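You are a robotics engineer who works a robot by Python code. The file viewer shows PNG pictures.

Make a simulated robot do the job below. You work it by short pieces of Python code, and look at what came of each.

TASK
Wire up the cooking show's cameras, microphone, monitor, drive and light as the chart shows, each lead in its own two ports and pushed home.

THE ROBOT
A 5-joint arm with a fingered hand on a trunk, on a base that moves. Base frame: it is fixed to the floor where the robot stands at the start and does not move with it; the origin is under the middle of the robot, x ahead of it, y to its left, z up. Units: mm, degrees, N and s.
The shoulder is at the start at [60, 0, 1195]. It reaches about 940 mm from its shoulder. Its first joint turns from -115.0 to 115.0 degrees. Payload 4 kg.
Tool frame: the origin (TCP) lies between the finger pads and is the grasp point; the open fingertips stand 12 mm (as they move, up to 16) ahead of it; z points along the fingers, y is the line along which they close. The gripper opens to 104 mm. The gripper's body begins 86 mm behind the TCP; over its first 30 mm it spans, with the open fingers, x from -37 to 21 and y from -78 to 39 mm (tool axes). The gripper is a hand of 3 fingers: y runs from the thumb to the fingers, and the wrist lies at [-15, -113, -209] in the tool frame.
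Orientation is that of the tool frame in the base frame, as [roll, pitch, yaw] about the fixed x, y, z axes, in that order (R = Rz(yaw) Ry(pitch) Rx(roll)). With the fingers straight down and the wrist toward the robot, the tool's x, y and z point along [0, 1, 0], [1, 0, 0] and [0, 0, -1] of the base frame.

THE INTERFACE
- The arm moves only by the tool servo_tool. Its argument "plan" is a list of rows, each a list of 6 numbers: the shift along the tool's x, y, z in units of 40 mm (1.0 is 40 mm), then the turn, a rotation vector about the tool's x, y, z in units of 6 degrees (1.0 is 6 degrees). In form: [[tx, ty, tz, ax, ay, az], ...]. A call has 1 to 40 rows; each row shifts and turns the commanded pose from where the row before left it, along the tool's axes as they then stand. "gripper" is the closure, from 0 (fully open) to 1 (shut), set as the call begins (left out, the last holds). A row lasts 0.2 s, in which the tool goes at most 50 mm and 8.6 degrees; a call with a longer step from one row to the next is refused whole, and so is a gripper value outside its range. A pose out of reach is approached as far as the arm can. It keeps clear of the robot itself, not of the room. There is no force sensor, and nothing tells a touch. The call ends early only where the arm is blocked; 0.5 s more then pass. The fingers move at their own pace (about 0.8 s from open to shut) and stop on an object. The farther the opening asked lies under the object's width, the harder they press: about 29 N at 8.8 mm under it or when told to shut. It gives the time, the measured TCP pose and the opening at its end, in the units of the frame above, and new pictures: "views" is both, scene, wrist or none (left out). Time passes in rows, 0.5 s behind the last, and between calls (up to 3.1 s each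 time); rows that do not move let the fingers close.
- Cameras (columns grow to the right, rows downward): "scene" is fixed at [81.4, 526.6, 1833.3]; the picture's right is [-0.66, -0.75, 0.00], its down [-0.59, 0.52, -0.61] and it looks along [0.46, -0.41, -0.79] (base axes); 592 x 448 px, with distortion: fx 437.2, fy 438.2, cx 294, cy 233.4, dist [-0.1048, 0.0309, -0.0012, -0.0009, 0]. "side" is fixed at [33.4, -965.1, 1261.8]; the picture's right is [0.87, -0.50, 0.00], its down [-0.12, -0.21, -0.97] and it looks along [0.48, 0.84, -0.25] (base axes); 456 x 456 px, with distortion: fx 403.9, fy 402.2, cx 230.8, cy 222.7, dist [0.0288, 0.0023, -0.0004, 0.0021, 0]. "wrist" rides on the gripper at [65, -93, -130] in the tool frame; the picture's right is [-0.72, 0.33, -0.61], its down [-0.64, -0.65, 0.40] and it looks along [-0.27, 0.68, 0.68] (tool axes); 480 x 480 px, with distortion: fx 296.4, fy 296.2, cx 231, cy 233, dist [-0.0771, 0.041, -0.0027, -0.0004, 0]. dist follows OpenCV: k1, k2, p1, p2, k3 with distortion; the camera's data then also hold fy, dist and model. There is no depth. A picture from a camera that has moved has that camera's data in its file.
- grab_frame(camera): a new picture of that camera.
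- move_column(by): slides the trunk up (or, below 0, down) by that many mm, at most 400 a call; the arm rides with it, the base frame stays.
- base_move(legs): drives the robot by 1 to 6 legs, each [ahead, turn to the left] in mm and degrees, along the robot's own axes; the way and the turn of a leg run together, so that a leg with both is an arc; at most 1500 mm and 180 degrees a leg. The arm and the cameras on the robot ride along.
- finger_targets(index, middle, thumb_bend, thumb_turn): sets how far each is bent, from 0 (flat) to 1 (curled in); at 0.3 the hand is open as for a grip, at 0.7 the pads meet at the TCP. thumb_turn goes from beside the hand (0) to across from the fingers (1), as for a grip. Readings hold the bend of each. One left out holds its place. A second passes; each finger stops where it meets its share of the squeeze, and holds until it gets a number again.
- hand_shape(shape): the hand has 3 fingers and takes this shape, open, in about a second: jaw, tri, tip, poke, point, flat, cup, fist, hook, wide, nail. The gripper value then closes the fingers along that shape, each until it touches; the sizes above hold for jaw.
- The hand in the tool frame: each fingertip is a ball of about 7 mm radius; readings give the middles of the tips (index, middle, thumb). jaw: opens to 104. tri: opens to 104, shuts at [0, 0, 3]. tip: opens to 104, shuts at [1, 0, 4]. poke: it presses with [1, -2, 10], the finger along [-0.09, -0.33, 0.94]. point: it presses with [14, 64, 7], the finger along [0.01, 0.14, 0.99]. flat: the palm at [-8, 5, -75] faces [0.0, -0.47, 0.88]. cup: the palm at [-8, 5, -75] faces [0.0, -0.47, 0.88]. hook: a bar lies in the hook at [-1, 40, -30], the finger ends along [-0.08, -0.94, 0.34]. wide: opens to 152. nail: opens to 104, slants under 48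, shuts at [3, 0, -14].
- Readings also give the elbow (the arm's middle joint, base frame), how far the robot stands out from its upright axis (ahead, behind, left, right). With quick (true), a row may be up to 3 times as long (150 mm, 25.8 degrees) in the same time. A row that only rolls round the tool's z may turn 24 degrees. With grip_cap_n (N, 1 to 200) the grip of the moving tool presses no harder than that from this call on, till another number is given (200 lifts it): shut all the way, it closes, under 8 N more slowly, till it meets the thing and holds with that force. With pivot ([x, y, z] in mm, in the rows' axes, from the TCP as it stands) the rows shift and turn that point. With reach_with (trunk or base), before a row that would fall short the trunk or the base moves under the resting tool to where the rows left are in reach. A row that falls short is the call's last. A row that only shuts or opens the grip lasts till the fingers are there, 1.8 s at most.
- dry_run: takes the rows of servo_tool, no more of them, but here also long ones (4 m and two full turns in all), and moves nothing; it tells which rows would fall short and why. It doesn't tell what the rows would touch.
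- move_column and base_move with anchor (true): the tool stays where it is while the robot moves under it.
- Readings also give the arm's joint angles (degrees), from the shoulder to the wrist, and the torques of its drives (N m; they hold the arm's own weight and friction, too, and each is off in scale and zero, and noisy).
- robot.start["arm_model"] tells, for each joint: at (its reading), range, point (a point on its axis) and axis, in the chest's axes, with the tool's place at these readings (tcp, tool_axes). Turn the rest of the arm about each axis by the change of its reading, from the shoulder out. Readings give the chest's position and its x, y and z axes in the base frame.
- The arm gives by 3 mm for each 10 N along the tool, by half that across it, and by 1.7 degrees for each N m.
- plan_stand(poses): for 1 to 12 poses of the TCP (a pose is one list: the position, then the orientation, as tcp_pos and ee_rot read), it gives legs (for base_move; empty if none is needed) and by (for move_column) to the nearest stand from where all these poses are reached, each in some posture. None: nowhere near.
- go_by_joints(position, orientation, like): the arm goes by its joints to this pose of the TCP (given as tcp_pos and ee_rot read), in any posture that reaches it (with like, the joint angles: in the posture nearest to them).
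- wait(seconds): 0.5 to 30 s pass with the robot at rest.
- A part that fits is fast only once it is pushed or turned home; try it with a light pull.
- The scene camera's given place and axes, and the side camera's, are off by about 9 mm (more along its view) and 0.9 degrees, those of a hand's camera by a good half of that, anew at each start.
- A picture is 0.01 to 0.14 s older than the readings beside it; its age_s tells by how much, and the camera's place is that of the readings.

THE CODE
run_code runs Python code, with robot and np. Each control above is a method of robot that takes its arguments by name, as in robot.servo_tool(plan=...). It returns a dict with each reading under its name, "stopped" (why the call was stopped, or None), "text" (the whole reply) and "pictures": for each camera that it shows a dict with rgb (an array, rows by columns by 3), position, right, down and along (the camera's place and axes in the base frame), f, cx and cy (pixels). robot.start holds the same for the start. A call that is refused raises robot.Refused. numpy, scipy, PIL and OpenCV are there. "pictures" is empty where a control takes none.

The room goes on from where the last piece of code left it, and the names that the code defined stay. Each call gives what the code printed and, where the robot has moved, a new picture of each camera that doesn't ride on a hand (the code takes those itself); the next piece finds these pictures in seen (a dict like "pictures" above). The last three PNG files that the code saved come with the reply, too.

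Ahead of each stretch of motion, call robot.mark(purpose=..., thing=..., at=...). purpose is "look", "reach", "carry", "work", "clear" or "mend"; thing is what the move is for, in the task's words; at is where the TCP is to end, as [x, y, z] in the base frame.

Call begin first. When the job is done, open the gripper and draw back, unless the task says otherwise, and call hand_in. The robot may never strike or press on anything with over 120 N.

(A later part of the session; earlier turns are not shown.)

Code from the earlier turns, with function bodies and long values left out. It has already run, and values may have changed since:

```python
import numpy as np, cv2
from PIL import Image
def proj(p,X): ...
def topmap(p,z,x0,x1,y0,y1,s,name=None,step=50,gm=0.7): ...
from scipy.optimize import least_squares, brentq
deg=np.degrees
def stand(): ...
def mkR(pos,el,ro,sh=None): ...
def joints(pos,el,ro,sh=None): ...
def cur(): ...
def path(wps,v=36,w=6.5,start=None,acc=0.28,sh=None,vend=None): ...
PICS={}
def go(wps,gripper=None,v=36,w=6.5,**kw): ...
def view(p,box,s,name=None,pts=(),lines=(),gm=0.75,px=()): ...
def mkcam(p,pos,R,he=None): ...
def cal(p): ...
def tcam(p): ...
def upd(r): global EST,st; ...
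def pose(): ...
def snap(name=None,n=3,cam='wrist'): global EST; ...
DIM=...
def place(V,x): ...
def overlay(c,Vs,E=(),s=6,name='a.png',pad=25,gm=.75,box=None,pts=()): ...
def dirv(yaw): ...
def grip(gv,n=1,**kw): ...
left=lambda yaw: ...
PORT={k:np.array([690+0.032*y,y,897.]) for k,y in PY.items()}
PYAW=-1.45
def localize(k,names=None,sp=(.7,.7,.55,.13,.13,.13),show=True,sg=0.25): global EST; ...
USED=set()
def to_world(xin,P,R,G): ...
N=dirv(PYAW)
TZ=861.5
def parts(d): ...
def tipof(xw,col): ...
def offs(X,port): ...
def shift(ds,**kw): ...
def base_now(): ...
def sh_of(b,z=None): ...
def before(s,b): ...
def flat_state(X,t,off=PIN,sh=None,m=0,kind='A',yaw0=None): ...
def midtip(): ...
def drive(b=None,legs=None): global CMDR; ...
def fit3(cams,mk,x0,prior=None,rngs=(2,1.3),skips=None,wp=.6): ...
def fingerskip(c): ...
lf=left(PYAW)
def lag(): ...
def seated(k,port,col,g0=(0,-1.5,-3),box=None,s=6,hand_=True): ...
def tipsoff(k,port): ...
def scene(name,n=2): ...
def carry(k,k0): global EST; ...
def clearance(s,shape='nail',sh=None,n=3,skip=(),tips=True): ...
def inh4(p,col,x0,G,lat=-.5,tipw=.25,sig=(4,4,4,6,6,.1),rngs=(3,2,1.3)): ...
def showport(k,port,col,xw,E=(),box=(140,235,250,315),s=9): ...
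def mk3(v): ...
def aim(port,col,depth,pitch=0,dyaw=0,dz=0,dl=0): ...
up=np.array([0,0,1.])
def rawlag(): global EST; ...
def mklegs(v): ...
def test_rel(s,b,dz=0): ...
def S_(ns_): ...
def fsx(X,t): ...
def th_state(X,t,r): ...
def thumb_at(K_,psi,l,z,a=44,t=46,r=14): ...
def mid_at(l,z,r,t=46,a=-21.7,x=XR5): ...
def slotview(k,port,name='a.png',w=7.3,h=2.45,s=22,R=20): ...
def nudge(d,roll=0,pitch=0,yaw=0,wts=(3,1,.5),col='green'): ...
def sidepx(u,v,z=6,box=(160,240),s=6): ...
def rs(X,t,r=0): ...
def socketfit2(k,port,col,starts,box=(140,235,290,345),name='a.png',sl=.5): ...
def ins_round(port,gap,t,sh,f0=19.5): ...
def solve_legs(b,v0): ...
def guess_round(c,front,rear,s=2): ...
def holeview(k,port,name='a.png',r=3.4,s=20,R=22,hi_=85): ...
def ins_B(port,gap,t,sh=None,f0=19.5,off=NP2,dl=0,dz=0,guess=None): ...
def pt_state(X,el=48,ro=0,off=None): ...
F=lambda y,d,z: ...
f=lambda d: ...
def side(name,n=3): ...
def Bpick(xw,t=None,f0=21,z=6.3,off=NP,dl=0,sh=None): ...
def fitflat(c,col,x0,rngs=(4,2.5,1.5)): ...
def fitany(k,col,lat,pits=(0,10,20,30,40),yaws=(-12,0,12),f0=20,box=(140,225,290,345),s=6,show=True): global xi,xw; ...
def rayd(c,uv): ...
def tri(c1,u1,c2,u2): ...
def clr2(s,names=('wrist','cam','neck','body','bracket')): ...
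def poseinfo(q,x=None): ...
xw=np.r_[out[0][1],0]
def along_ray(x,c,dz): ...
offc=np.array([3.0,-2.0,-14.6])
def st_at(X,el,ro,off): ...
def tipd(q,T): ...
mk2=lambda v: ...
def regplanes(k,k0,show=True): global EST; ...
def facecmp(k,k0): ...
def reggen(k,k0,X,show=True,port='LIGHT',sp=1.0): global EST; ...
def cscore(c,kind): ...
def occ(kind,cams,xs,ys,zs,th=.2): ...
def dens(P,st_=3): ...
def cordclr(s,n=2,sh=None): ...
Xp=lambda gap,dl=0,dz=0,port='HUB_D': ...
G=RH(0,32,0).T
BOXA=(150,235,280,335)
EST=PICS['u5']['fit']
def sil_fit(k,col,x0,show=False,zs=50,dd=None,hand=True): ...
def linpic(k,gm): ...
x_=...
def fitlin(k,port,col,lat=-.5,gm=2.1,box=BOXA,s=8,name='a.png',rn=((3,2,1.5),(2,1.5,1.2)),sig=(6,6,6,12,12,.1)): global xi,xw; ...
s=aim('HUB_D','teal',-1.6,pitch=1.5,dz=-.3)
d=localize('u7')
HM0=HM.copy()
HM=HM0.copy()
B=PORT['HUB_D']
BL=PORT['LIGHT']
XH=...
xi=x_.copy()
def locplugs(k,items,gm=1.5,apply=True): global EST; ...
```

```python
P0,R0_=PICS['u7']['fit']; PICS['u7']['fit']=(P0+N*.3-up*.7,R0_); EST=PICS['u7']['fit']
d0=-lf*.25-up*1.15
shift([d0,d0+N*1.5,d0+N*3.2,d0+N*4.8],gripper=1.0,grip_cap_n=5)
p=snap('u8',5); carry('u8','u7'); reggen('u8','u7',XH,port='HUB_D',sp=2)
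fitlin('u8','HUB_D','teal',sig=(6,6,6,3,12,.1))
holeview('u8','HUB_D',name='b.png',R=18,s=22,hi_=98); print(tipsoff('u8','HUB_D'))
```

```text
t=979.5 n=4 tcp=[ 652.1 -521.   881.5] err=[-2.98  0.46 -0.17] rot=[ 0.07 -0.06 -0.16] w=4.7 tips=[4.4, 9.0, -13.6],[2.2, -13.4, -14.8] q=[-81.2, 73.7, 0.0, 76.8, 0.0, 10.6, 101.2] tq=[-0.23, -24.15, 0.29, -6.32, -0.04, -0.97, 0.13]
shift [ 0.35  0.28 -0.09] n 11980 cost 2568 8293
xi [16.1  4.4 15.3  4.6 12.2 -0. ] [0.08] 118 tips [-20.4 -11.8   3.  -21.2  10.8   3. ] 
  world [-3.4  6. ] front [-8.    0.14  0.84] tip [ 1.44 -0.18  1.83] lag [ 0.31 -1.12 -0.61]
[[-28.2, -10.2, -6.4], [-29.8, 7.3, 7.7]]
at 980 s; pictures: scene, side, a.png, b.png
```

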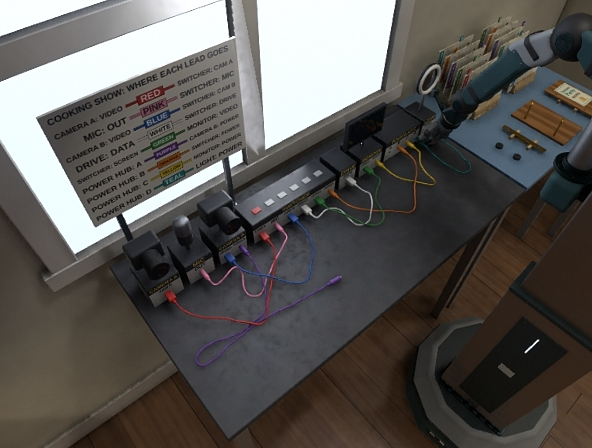

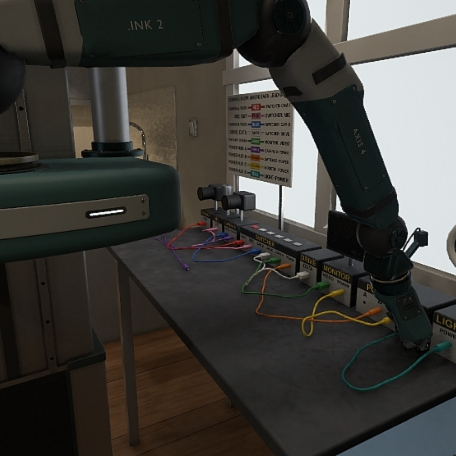

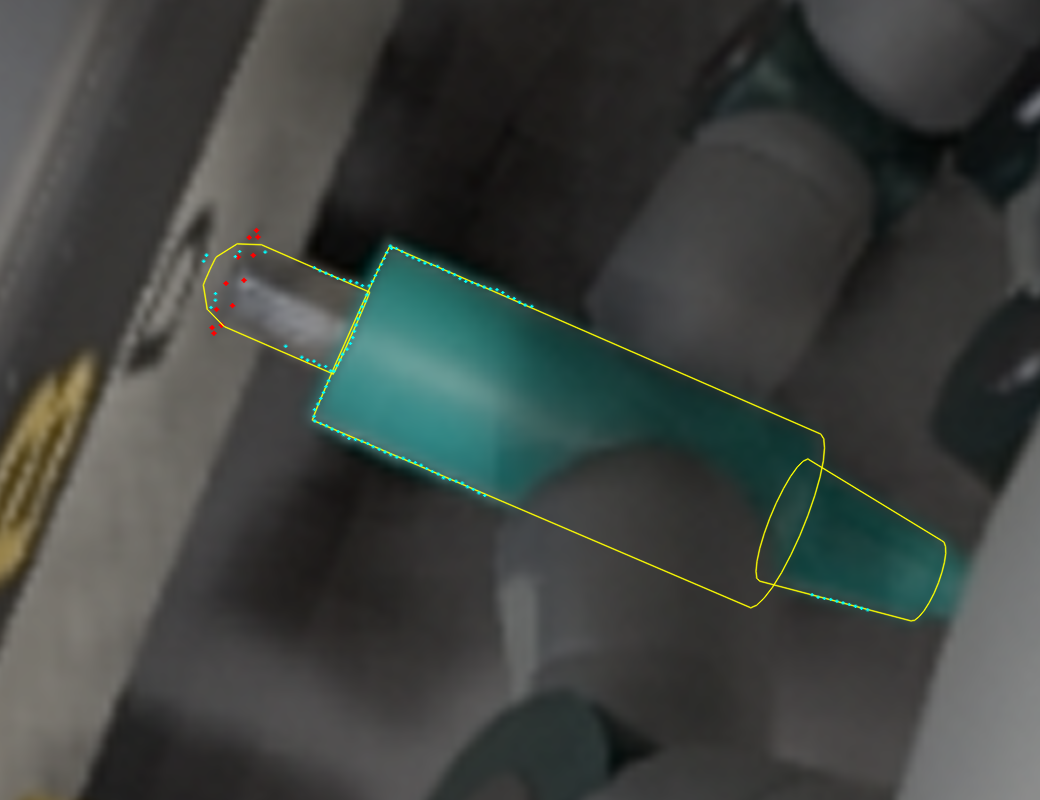

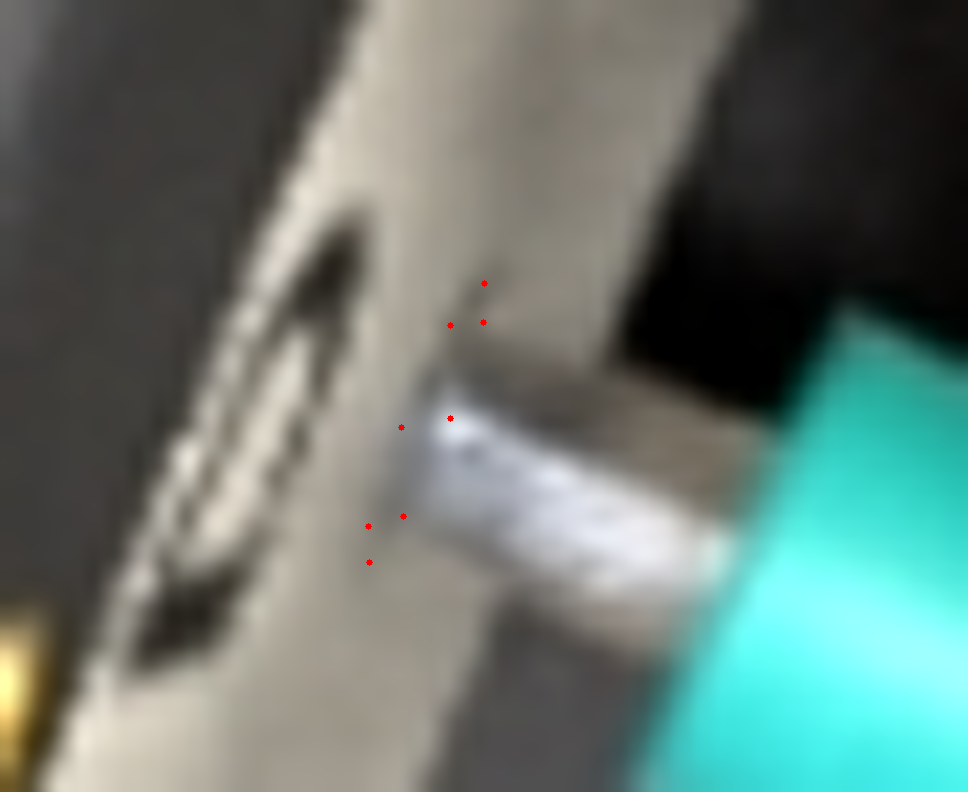

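```python
a0=-lf*.8+up*1.3; b0=lf*1.6+up*2.8
shift([a0*.7+N*.3,a0+b0*.15+N*.9,a0+b0*.6+N*3.5,a0+b0*.95+N*7.5,a0+b0+N*12],gripper=1.0,grip_cap_n=25)
p=snap('u9',5); carry('u9','u8'); reggen('u9','u8',XH,port='HUB_D',sp=2)
print(tipsoff('u9','HUB_D'),lag())
Image.fromarray(seated('u9','HUB_D','teal',g0=(0,-1.5,-3,-5),box=BOXA,s=8)).save('a.png')
Image.fromarray(PICS['u9']['rgb']).resize((960,960),Image.BICUBIC).save('c.png')
```

```text
t=981.0 n=5 tcp=[ 663.8 -520.9  884. ] err=[-1.74 -0.56 -1.12] rot=[-0.04  0.13 -0.16] w=4.0 tips=[4.4, 9.0, -13.6],[0.9, -12.3, -15.8] q=[-81.3, 74.5, 0.0, 74.1, 0.0, 12.7, 101.3] tq=[-0.92, -28.24, 0.28, -10.35, -0.01, -2.43, 0.27]
shift [-1.2   0.01  0.26] n 10678 cost 14411 29262
[[-18.2, -10.4, -3.8], [-21.4, 6.2, 9.9]] [ 2.33 -0.43  1.27]
u9 HUB_D gap,lat,z,yaw,pitch,roll [-0.11  0.07  0.29  0.29 -0.76 -0.  ] sd 0.07 [0.13] 113
at 981 s; pictures: scene, side, a.png, c.png
```

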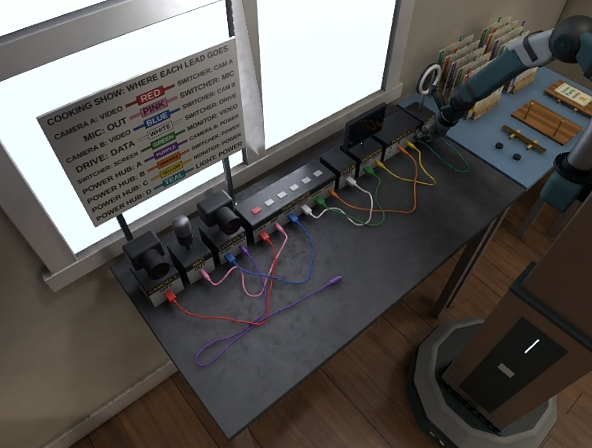

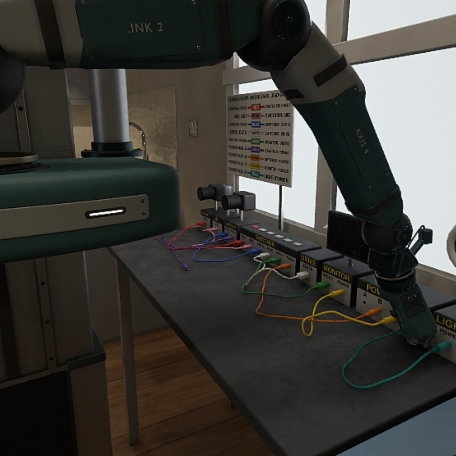

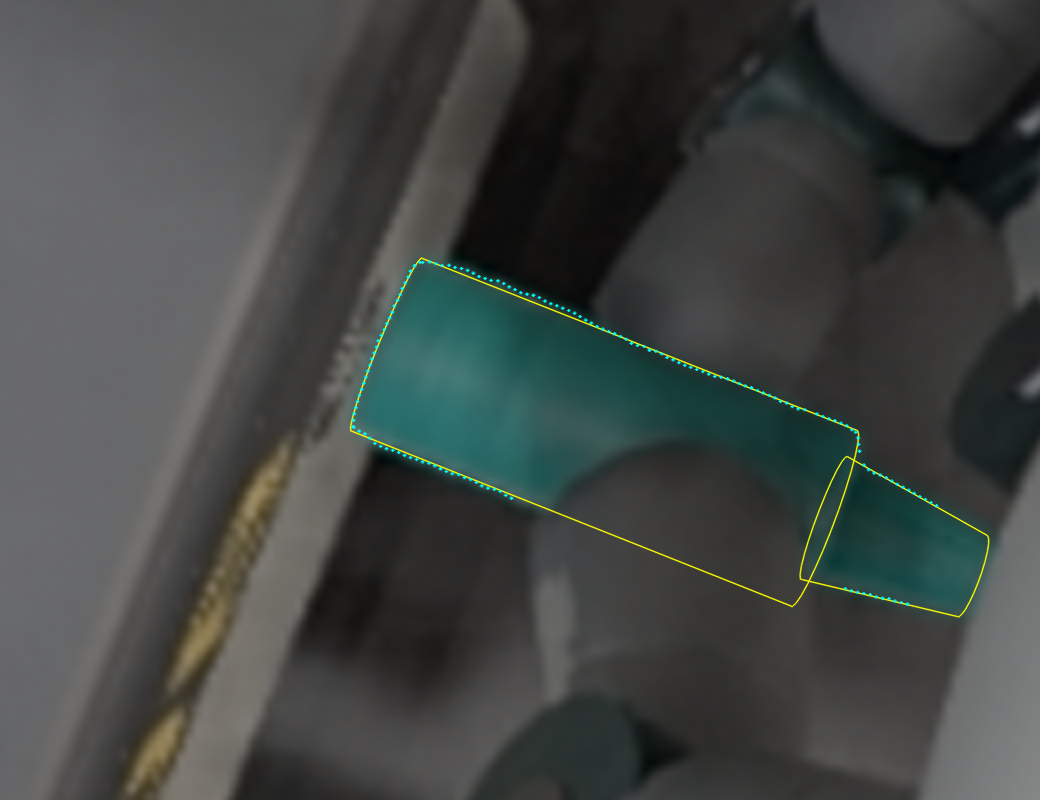

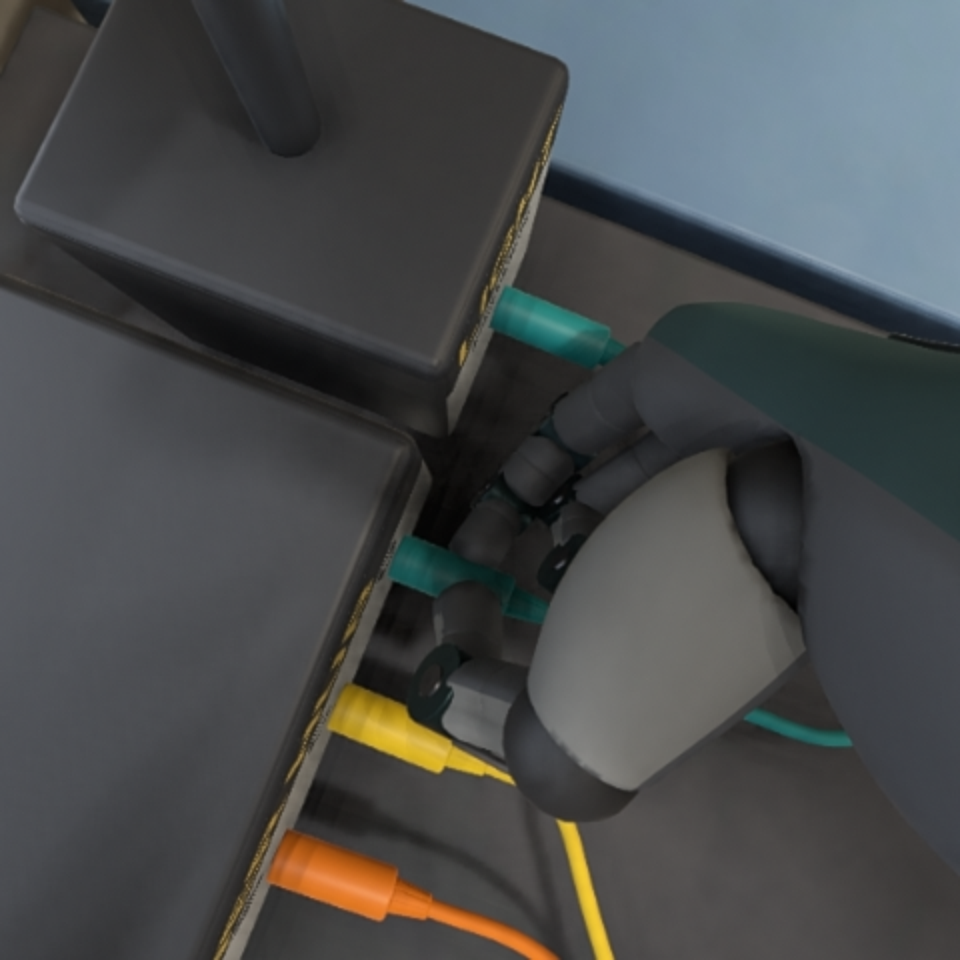

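```python
e0=N*2.2+lf*.4+up*.6; L_=N*3.3+lf*1.2+up*2.0
shift([e0*.6,e0,e0,-L_*.4,-L_-N*1.5-up*.3,-L_-N*3.8-up*.7])
p=snap('u10',4); carry('u10','u9'); reggen('u10','u9',XH,port='HUB_D',sp=2)
print(tipsoff('u10','HUB_D'),lag())
Image.fromarray(seated('u10','HUB_D','teal',g0=(0,-1.5,-3,-5),box=BOXA,s=8)).save('a.png')
cs=scene('sT7',5); topmap(cs,TZ+4,280,740,-680,500,1.2,name='b.png');
```

```text
t=982.6 n=6 tcp=[ 661.9 -522.4  882.7] err=[ 5.55 -0.15  1.83] rot=[-0.09 -0.25  0.3 ] w=2.7 tips=[3.2, 7.8, -12.2],[2.2, -11.8, -14.8] q=[-81.3, 74.3, 0.0, 74.9, 0.0, 11.9, 101.2] tq=[1.52, -20.29, 0.39, -2.55, 0.03, 0.58, 0.03]
shift [ 0.47  0.38 -0.  ] n 10793 cost 3501 11705
[[-20.1, -8.2, -5.4], [-21.4, 6.0, 8.3]] [-3.14 -1.6   0.01]
u10 HUB_D gap,lat,z,yaw,pitch,roll [-0.03  0.11  0.29 -1.59 -0.5  -0.  ] sd 0.07 [0.18] 123
at 983 s; pictures: scene, side, a.png, b.png
```

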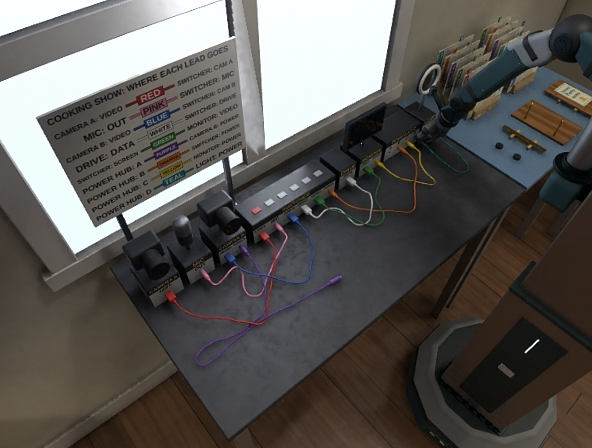

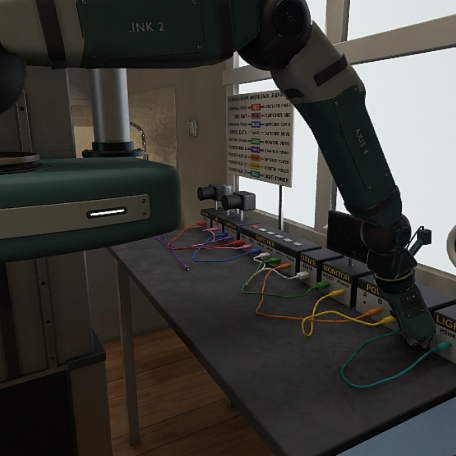

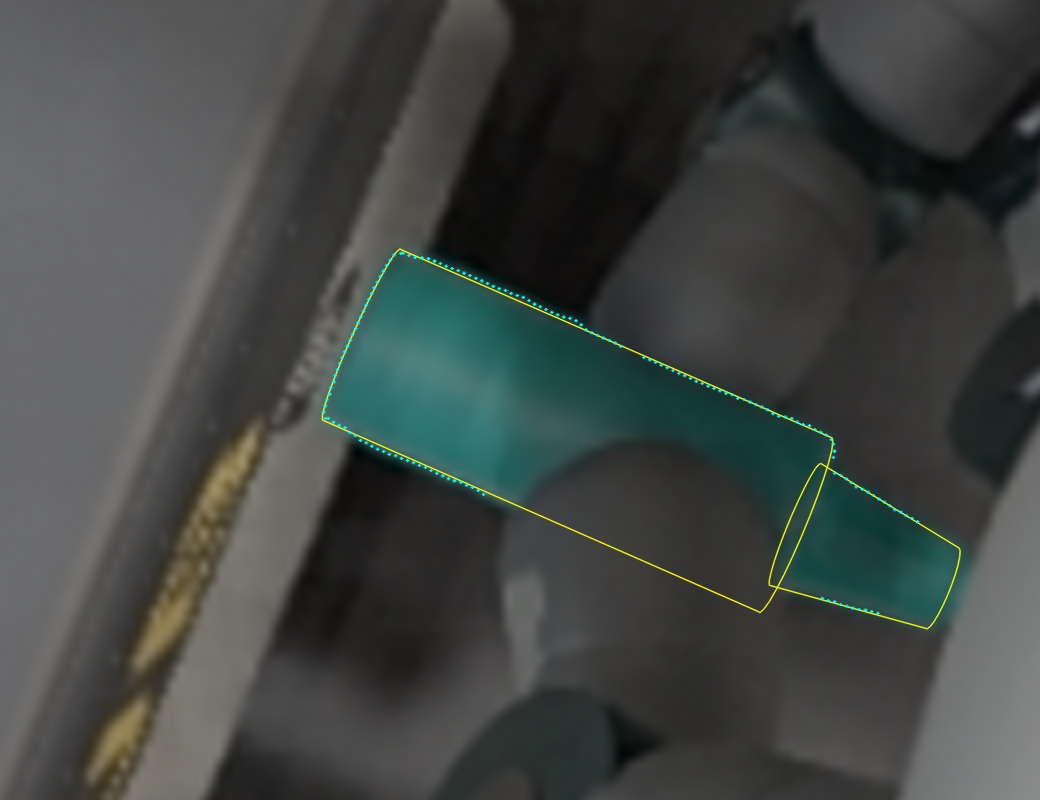

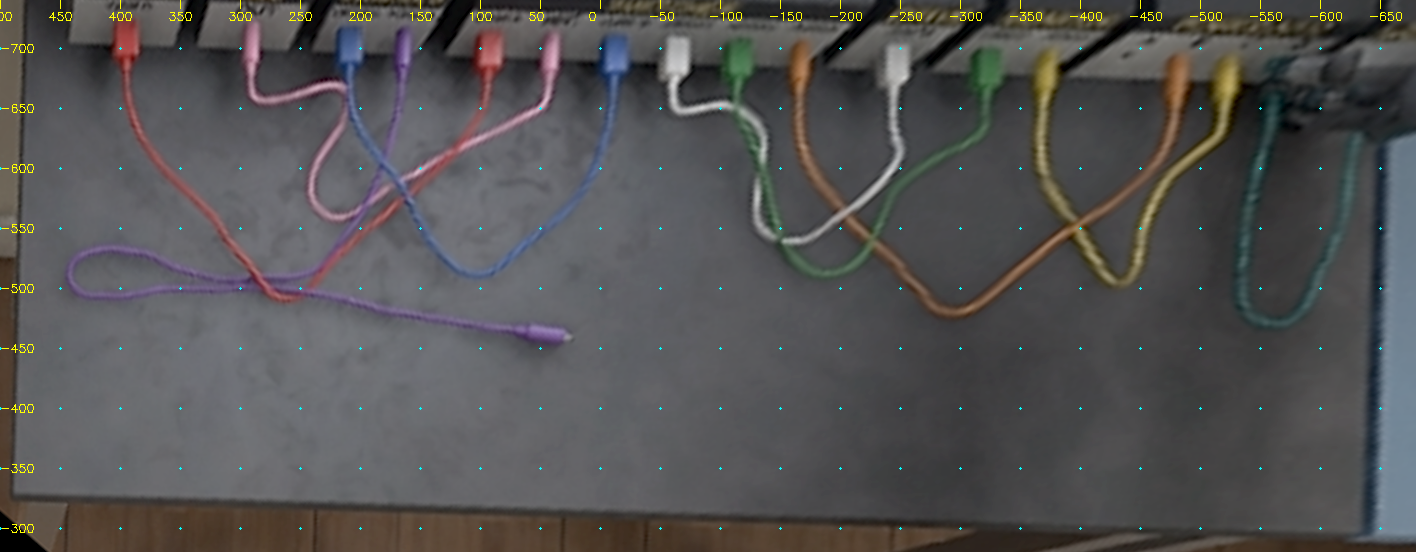

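```python
USED.add('HUB_D')
cs=scene('sT8',10)
topmap(cs,TZ+5,440,700,0,460,3,name='a.png',step=20)
view(cs,(185,230,345,375),7,name='b.png',gm=.7)
print([k for k in PICS][-140:])
```

```text
['sd401', 'w4', 'sd402', 'w5', 'sd403', 'w6', 'sd404', 'w7', 'sd405', 'w8', 'w9', 'w10', 'sd406', 'w11', 'sd407', 'w12', 'w13', 'w14', 'w15', 'w16', 'w17', 'w18', 'w19', 'w20', 'w21', 'w21b', 'w22', 'w23', 'w24', 'w25', 'w26', 'sd410', 's410', 'x1', 'x2', 'x3', 'x4', 'sd411', 'x5', 'x6', 'sd412', 'sd413', 'x7', 'x8', 'x9', 'x10', 'sd414', 's414', 'x11', 'x12', 'x13', 'x14', 'x15', 'x16', 'x17', 'sd415', 'x18', 'x19', 'x20', 'x21', 'x22', 's416', 'y1', 'y2', 'y3', 'y4', 'y5', 'y5b', 'y6', 'y7', 'y8', 'y9', 'sc90', 'sd90', 'sd91', 'sd92', 'sd93', 'sd94', 'sc95', 'sd95', 'yy1', 'yy2', 'yy3', 'yy4', 'sd96', 'sc96', 'yy5', 'sd97', 'sc97', 'yy6', 'sd98', 'sc98', 'yy7', 'sc99', 'sd99', 'yy8', 'yy9', 'sc100', 'sd100', 'yy10', 'yy11', 'yy12', 'sd101', 'sc101', 'yy13', 'yy14', 'yy15', 'yy16', 'yy17', 'yy18', 'yy19', 'yy20', 'sd102', 'sc102', 'yy21', 'sd103', 'yy22', 'yy23', 'yy24', 'yy25', 'yy26', 'yy27', 'yy28', 'yy29', 'yy30', 'yy31', 'sc104', 'sT0', 'sT1', 'sd', 'sT2', 'sT3', 'sT4', 'sd120', 'sT5', 'sd121', 'sd122', 'sT6', 'sT7', 'sT8']
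at 983 s; pictures: a.png, b.png
```

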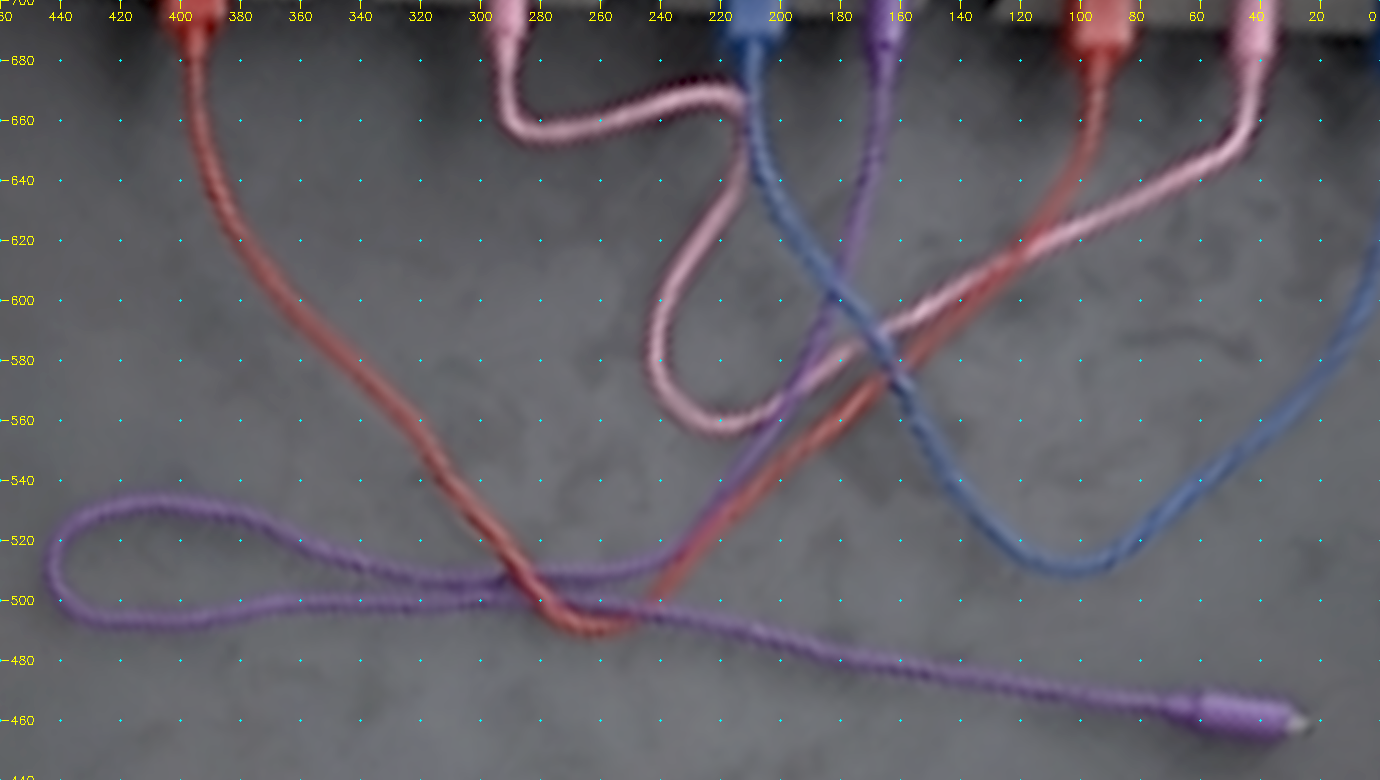

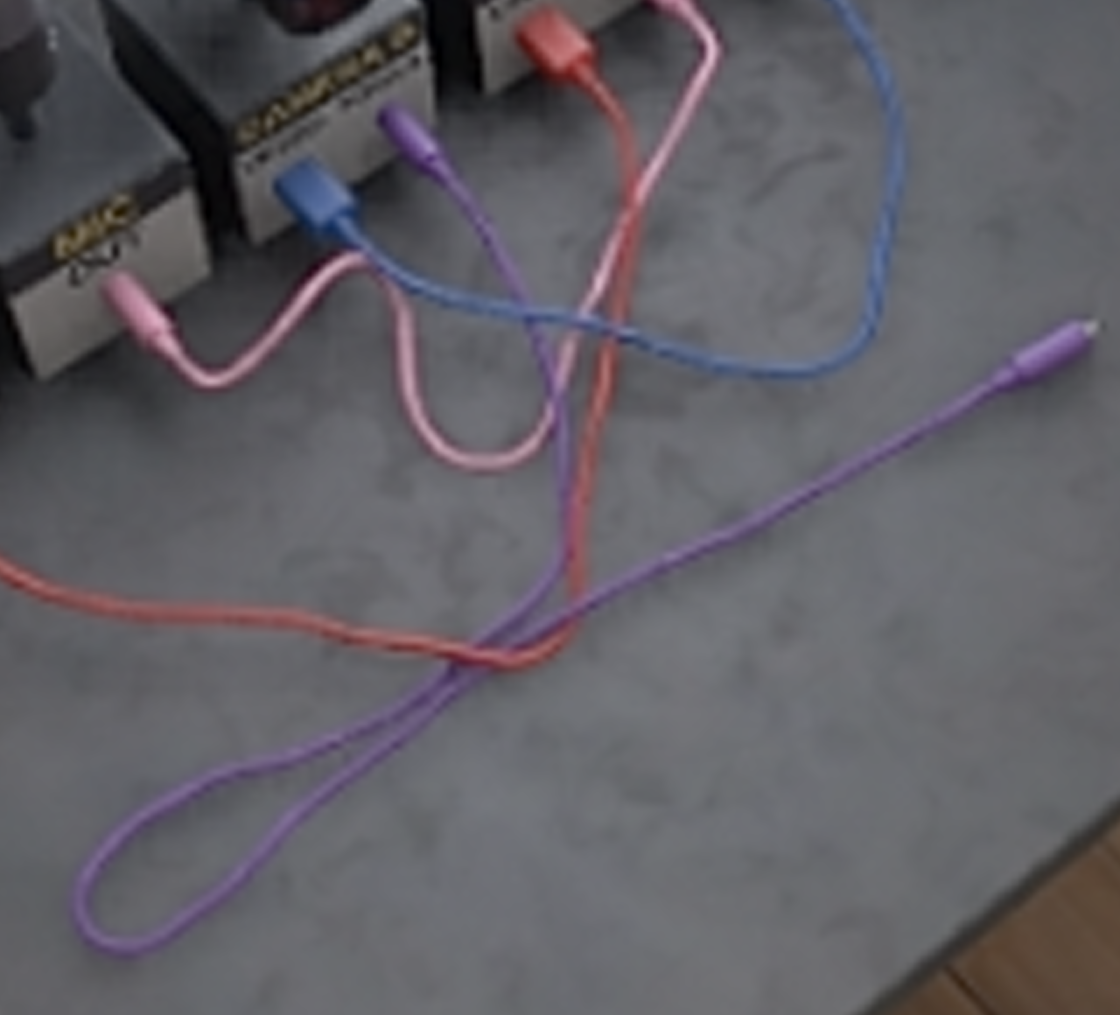

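```python
c3=cal(PICS['t3']); xp=guess_round(c3,(76,380),(5,354)); print(xp-[0,0,TZ,0,0,0])
xp[3]=-98
b0=base_now(); print(b0,stand())
bP=np.r_[b0[:2]-dirv(b0[2])[:2]*482,b0[2]]; shP=sh_of(bP); print(shP)
sPp,t_,y=Bpick(xp,None,f0=22,sh=shP); print(sPp,t_,y,joints(sPp[:3],sPp[3],sPp[4],shP))
sb=before(sPp+[0,0,66,0,0],bP); print(sb,joints(sb[:3],sb[3],sb[4]),cordclr(sb))
s0=cur(); zt=pose()[1][:,2]
W=[s0+np.r_[-zt*13-N*4,0,0],s0+np.r_[-zt*44-N*45+lf*10,0,0],np.r_[530,-470,TZ+88,60,58],sb]
Q=path(W,v=38,w=7.5)
for q in Q[::2]: print(q.round(0),clearance(q,n=1,skip=('HUB_D',)),cordclr(q,1),joints(q[:3],q[3],q[4]).round(0))
print(len(Q))
# insertion check
shI=np.r_[13,-505,stand()[2],stand()[3]]
for t in (24,28,32,36,40):
    q=ins_B('HUB_A',0,t,sh=shI,f0=20.5); R=mkR(q[:3],q[3],q[4],shI); print(t,q.round(0),round(deg(np.arcsin(R[2,1]))),clearance(q,sh=shI,n=3,tips=False),cordclr(q,2,sh=shI))
for t in (34,38,42):
    q,y=flat_state(np.r_[465,55,TZ+7],-t,off=midtip(),sh=shP); print(t,round(y-180),clearance(q,sh=shP,n=4))
```

```text
[462.81  34.41   5.85 -98.72   0.     0.  ]
[  14.9  -405.    -89.09] [  15.85 -464.99 1328.21  -89.09]
[   8.19   16.95 1328.21  -89.09]
[468.31  55.6  853.14  52.34  12.57] -7.645306771261209 -98.00000000001147 [-91.1   69.03 115.09 -41.78  12.57 435.57]
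[ 475.98 -426.34  919.14   52.34   12.57] [-91.1   57.48 122.77 -37.91  12.57 398.09] [(34, 'idxDIP', 'yellow'), (35, 'idxtip', 'yellow')]
[ 658. -525.  887.   71.  101.] [(1, 'idxPIP', 'LIGHT')] [(5, 'idxPIP', 'teal')] [-81.  73.  76.  11. 101. 592.]
[ 620. -532.  906.   71.  101.] [(25, 'idxPIP', 'LIGHT')] [(10, 'idxPIP', 'teal')] [-80.  67.  88.   6. 101. 550.]
[ 569. -521.  931.   69.   93.] [(60, 'midPIP', 'table')] [(45, 'idxPIP', 'teal')] [-80.  59. 103.  -3.  93. 490.]
[ 553. -501.  941.   65.   80.] [(74, 'midPIP', 'table')] [(67, 'idxPIP', 'teal')] [-81.  56. 109. -10.  80. 466.]
[ 541. -482.  948.   62.   67.] [(84, 'midPIP', 'table')] [(77, 'idxtip', 'yellow')] [-83.  55. 113. -15.  67. 448.]
[ 525. -466.  949.   59.   54.] [(90, 'idxDIP', 'table')] [(72, 'thtip', 'yellow')] [-85.  54. 116. -21.  54. 431.]
[ 508. -451.  945.   57.   41.] [(88, 'idxtip', 'table')] [(64, 'idxtip', 'yellow')] [-87.  54. 119. -26.  41. 416.]
[ 493. -439.  936.   55.   28.] [(80, 'idxtip', 'table')] [(52, 'idxtip', 'yellow')] [-89.  55. 121. -32.  28. 405.]
[ 480. -430.  925.   53.   17.] [(69, 'idxtip', 'table')] [(40, 'idxDIP', 'yellow')] [-90.  57. 123. -36.  17. 399.]
[ 476. -426.  919.   52.   13.] [(64, 'idxtip', 'table')] [(34, 'idxDIP', 'yellow')] [-91.  57. 123. -38.  13. 398.]
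19
24 [ 670. -413.  881.   71.  -92.] -35 [(2, 'idxPIP', 'MON_P'), (3, 'midPIP', 'boxes'), (8, 'idxMCP', 'MON_P')] [(8, 'idxPIP', 'yellow'), (12, 'idxMCP', 'yellow')]
28 [ 671. -412.  882.   67.  -94.] -35 [(3, 'idxPIP', 'MON_P'), (4, 'midPIP', 'boxes'), (8, 'idxMCP', 'MON_P')] [(9, 'idxPIP', 'yellow'), (11, 'idxMCP', 'yellow')]
32 [ 671. -412.  882.   64.  -97.] -36 [(4, 'idxPIP', 'MON_P'), (5, 'midPIP', 'boxes'), (9, 'idxMCP', 'MON_P')] [(9, 'idxPIP', 'yellow'), (10, 'idxMCP', 'yellow')]
36 [ 672. -412.  883.   61.  -99.] -36 [(5, 'idxPIP', 'MON_P'), (7, 'midPIP', 'boxes'), (8, 'midMCP', 'MON_P')] [(8, 'idxMCP', 'yellow'), (10, 'idxPIP', 'yellow')]
40 [ 673. -411.  884.   58. -102.] -37 [(6, 'idxPIP', 'MON_P'), (7, 'midMCP', 'MON_P'), (8, 'midPIP', 'boxes')] [(7, 'idxMCP', 'yellow'), (12, 'idxPIP', 'yellow')]
34 -47 [(-1, 'idxtip', 'table'), (0, 'thtip', 'table'), (2, 'idxDIP', 'table'), (6, 'thIP', 'table')]
38 -44 [(-1, 'idxtip', 'table'), (0, 'thtip', 'table'), (2, 'idxDIP', 'table'), (5, 'thIP', 'table')]
42 -42 [(-1, 'idxtip', 'table'), (0, 'thtip', 'table'), (1, 'idxDIP', 'table'), (5, 'thIP', 'table')]
at 983 s; pictures: none, as the robot has not moved
```

```python
s0=cur(); zt=pose()[1][:,2]
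robot.mark(purpose='clear',thing='teal lead',at=[float(v) for v in s0[:3]-zt*44-N*45])
upd(robot.servo_tool(plan=[[0]*6],gripper=0.83,grip_cap_n=200)); s0=cur()
W=[s0+np.r_[-zt*12-N*3+up*2+lf*2,0,0],s0+np.r_[-zt*44-N*42+lf*12+up*4,0,0],np.r_[530,-470,TZ+88,60,58],sb]
go(W,v=38,w=7.5)
robot.mark(purpose='reach',thing='purple lead',at=[float(v) for v in sPp[:3]])
drive(legs=[[-492.,0.]])
p=snap('v1',3); c=cal(p); print(localize('v1'))
view(c,(0,0,480,480),2,name='b.png')
xp1,E,Vs=fitflat(c,'purple',xp,rngs=(6,4,2.5,1.5)); overlay(c,Vs,E,s=8,name='a.png',pad=35);
```

```text
t=987.8 n=19 tcp=[ 475.  -427.   920.9] err=[-0.98 -0.66  1.76] rot=[ 0.12 -0.22 -0.27] w=19.8 tips=[3.1, 17.4, -14.0],[2.3, -17.0, -15.3] q=[-90.9, 57.4, 0.0, 122.7, 0.0, -38.0, 12.7] tq=[-0.61, -17.04, 0.28, -1.57, 0.01, -0.69, 0.08]
base 990.8 [  6.4   88.7  -89.12] shoulder [   7.32   28.71 1327.65  -89.12] tcp [469.1, 66.0, 918.8]
None
plug [461.47  33.06   5.87 -99.95  -1.     0.  ] [0.16] tips [[-35.6, 19.6, 65.8], [-33.7, -14.7, 66.9]]
at 991 s; pictures: scene, side, b.png, a.png
```

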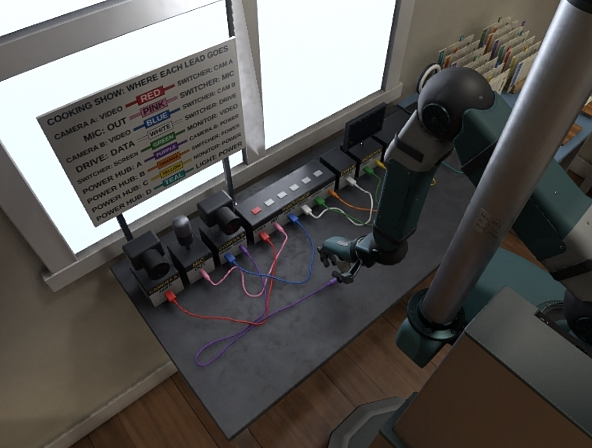

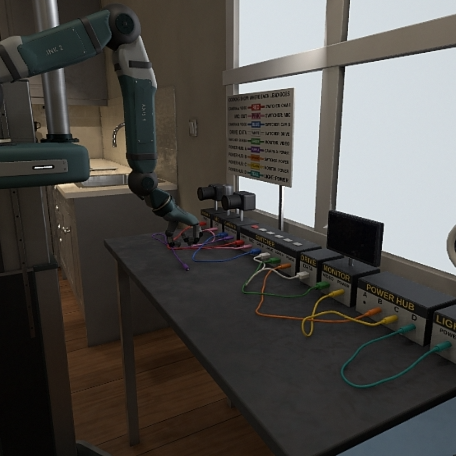

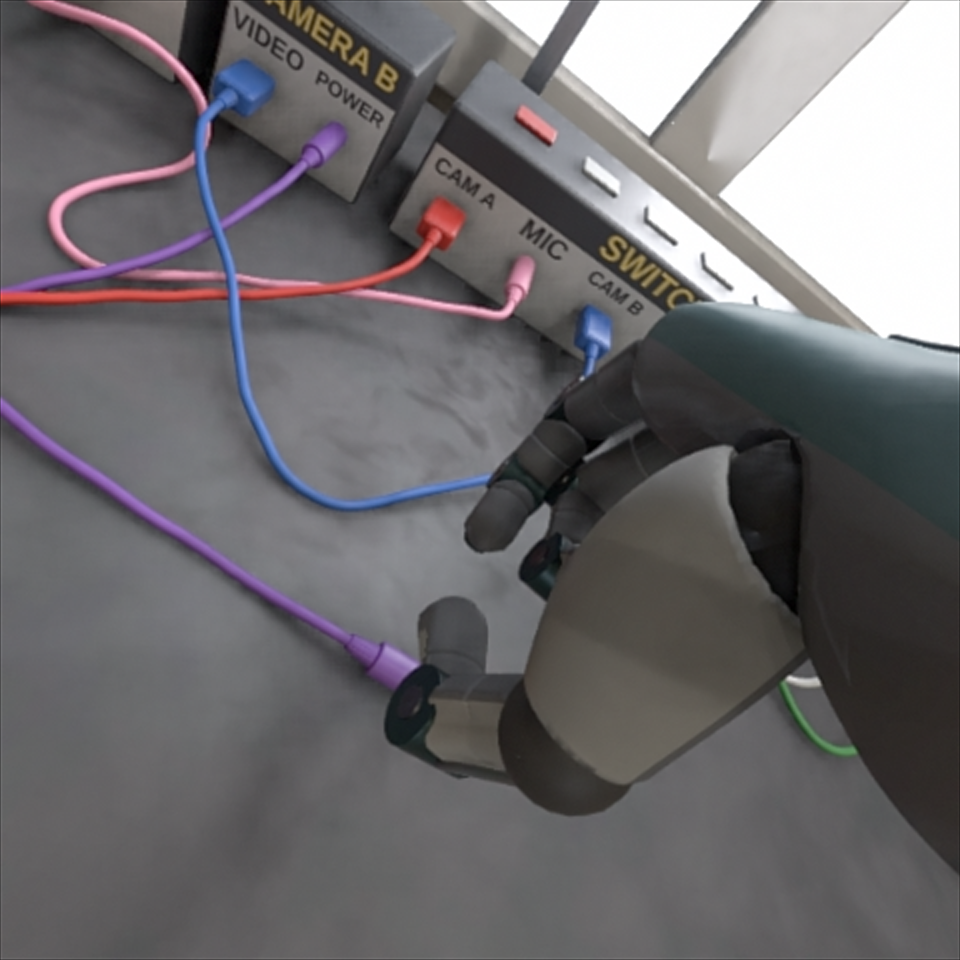

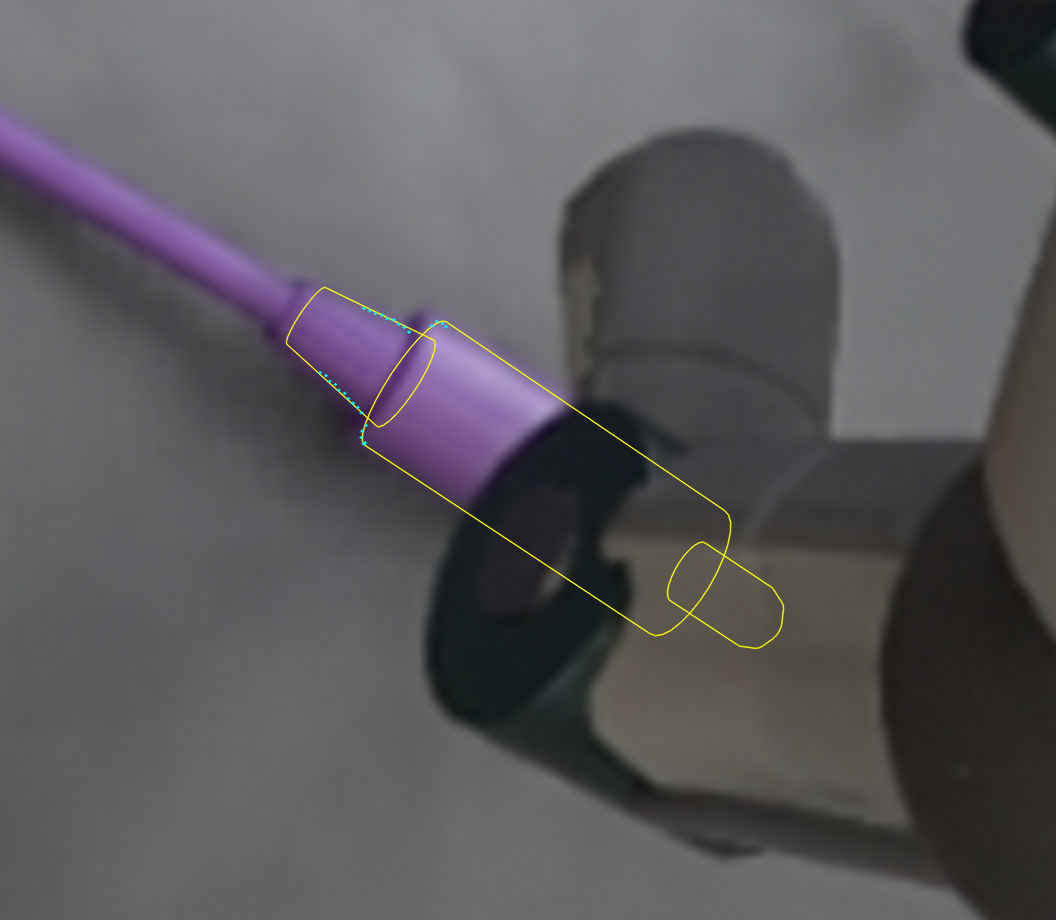

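```python
xp1=np.r_[462.1,34.4,TZ+5.85,-99,0,0]
s,t_,y=Bpick(xp1,None,f0=22.5); X=s[:3]+mkR(s[:3],s[3],s[4])@offc
s=st_at(X+up*1.0,s[3]-3,s[4],offc); print(s,t_,y)
go([s+[0,0,14,0,0],s],gripper=0.78,v=22)
p=snap('v2',3); c=cal(p)
xp1,E,Vs=fitflat(c,'purple',xp1); overlay(c,Vs,E,s=8,name='a.png',pad=35); print(lag())
```

```text
[468.81  55.91 854.25  49.39  12.07] -7.338899522575523 -99.00000000000044
t=992.4 n=7 tcp=[466.1  56.4 854.5] err=[-2.71  0.49  0.25] rot=[-0.12  0.1   0.12] w=22.6 tips=[3.7, 18.5, -12.5],[2.5, -18.8, -15.4] q=[-89.7, 69.8, 0.0, 116.2, 0.0, -46.5, 11.9] tq=[-0.21, -17.77, 0.19, -1.04, -0.02, -0.55, 0.09]
plug [461.72  34.65   5.73 -96.93  -0.98   0.  ] [0.16] tips [[-23.2, 20.7, 0.4], [-22.9, -16.7, 1.2]]
[0.57 0.37 0.26]
at 992 s; pictures: scene, side, a.png
```

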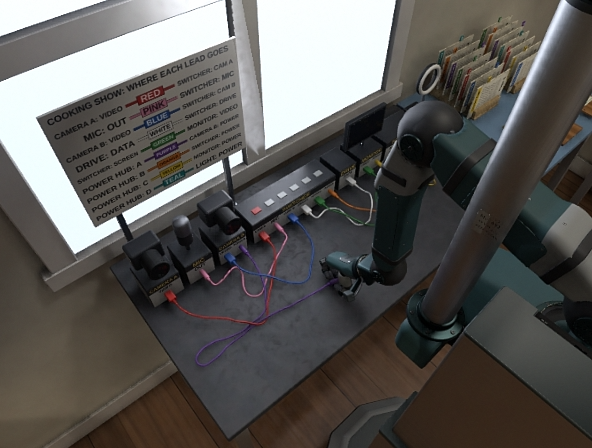

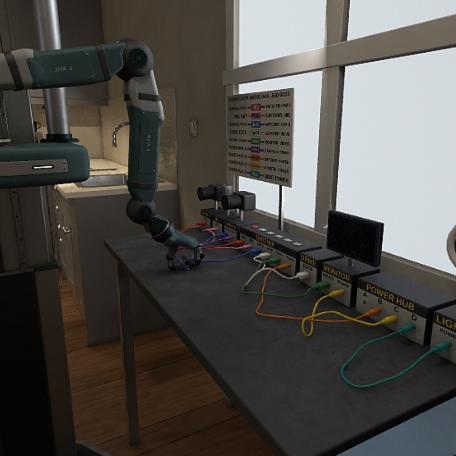

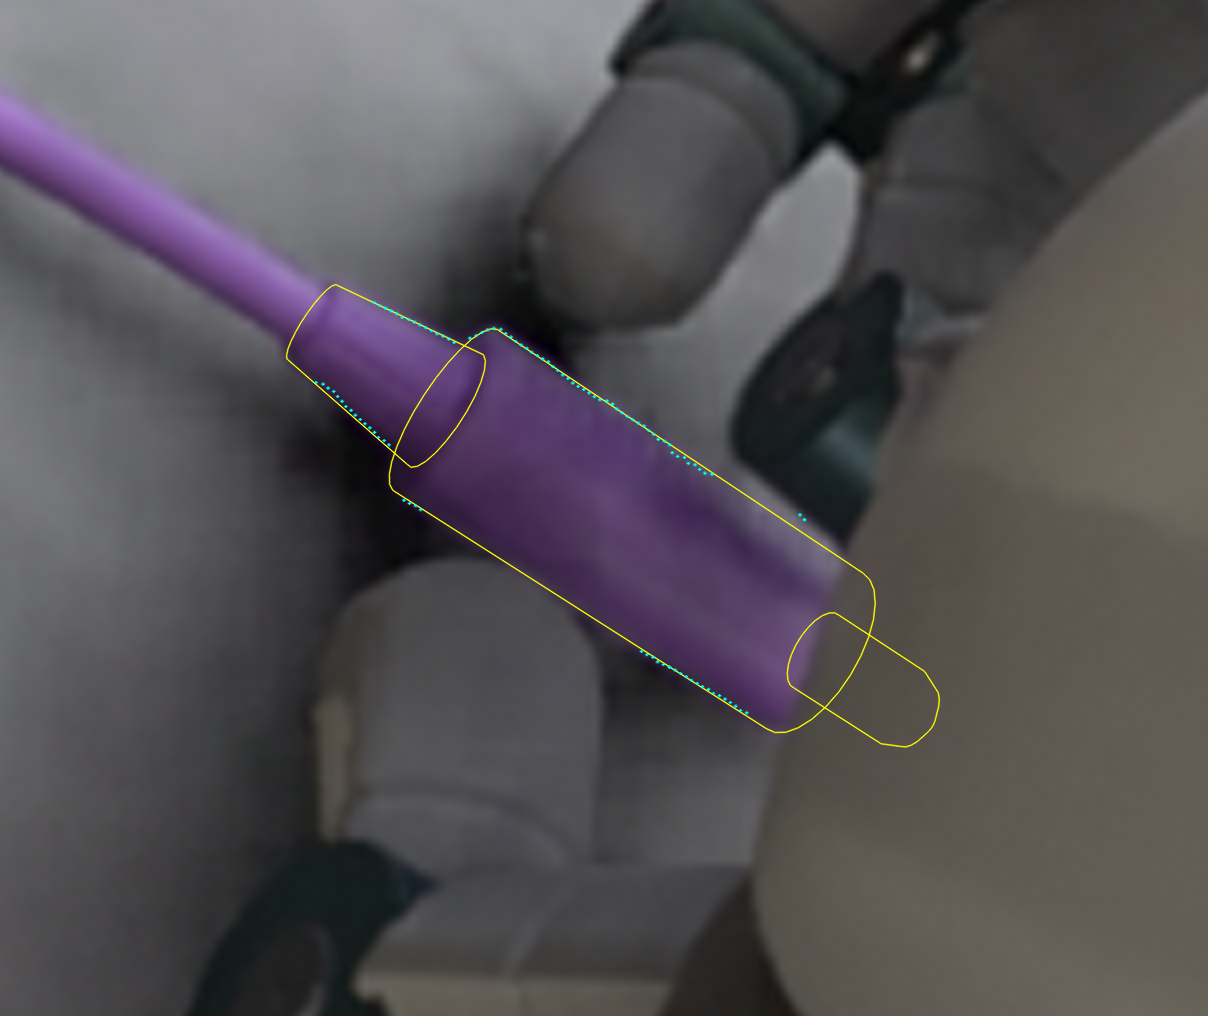

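```python
d=left(xp1[3])*.2+dirv(xp1[3])*.8-up*1.5
shift([d,d],gripper=1.0,grip_cap_n=3.5)
grip(1.0)
p=snap('v3',2); c=cal(p)
xp1,E,Vs=fitflat(c,'purple',xp1); overlay(c,Vs,E,s=8,name='a.png',pad=35); print(lag())
m=midtip(); P_,R_=pose(); X0=P_+R_@m; print(X0-[0,0,TZ])
```

```text
t=993.3 n=2 tcp=[469.3  54.9 852.4] err=[ 2.06 -0.29  0.05] rot=[-0.09  0.07 -0.11] w=10.0 tips=[3.9, 9.0, -12.7],[2.6, -15.0, -15.6] q=[-89.6, 69.9, 0.0, 116.1, 0.0, -46.6, 11.8] tq=[-0.07, -16.53, 0.06, -0.65, 0.0, -0.27, 0.02]
t=994.1 tcp=[466.7, 54.6, 852.6] w=8.0 tips=[[3.2, 9.7, -14.0], [-8.6, -3.6, -52.9], [2.6, -12.9, -16.2]] bend=[0.75, 0.97, 0.5, 1.0] tq=[-0.14, -17.53, 0.13, -1.35, -0.01, -0.72, 0.08]
plug [461.46  34.01   5.8  -96.73  -0.97   0.  ] [0.16] tips [[-21.6, 12.4, 0.5], [-21.7, -10.3, 1.5]]
[ 0.71  1.82 -0.21]
[465.01  55.4    6.77]
at 994 s; pictures: scene, side, a.png
```

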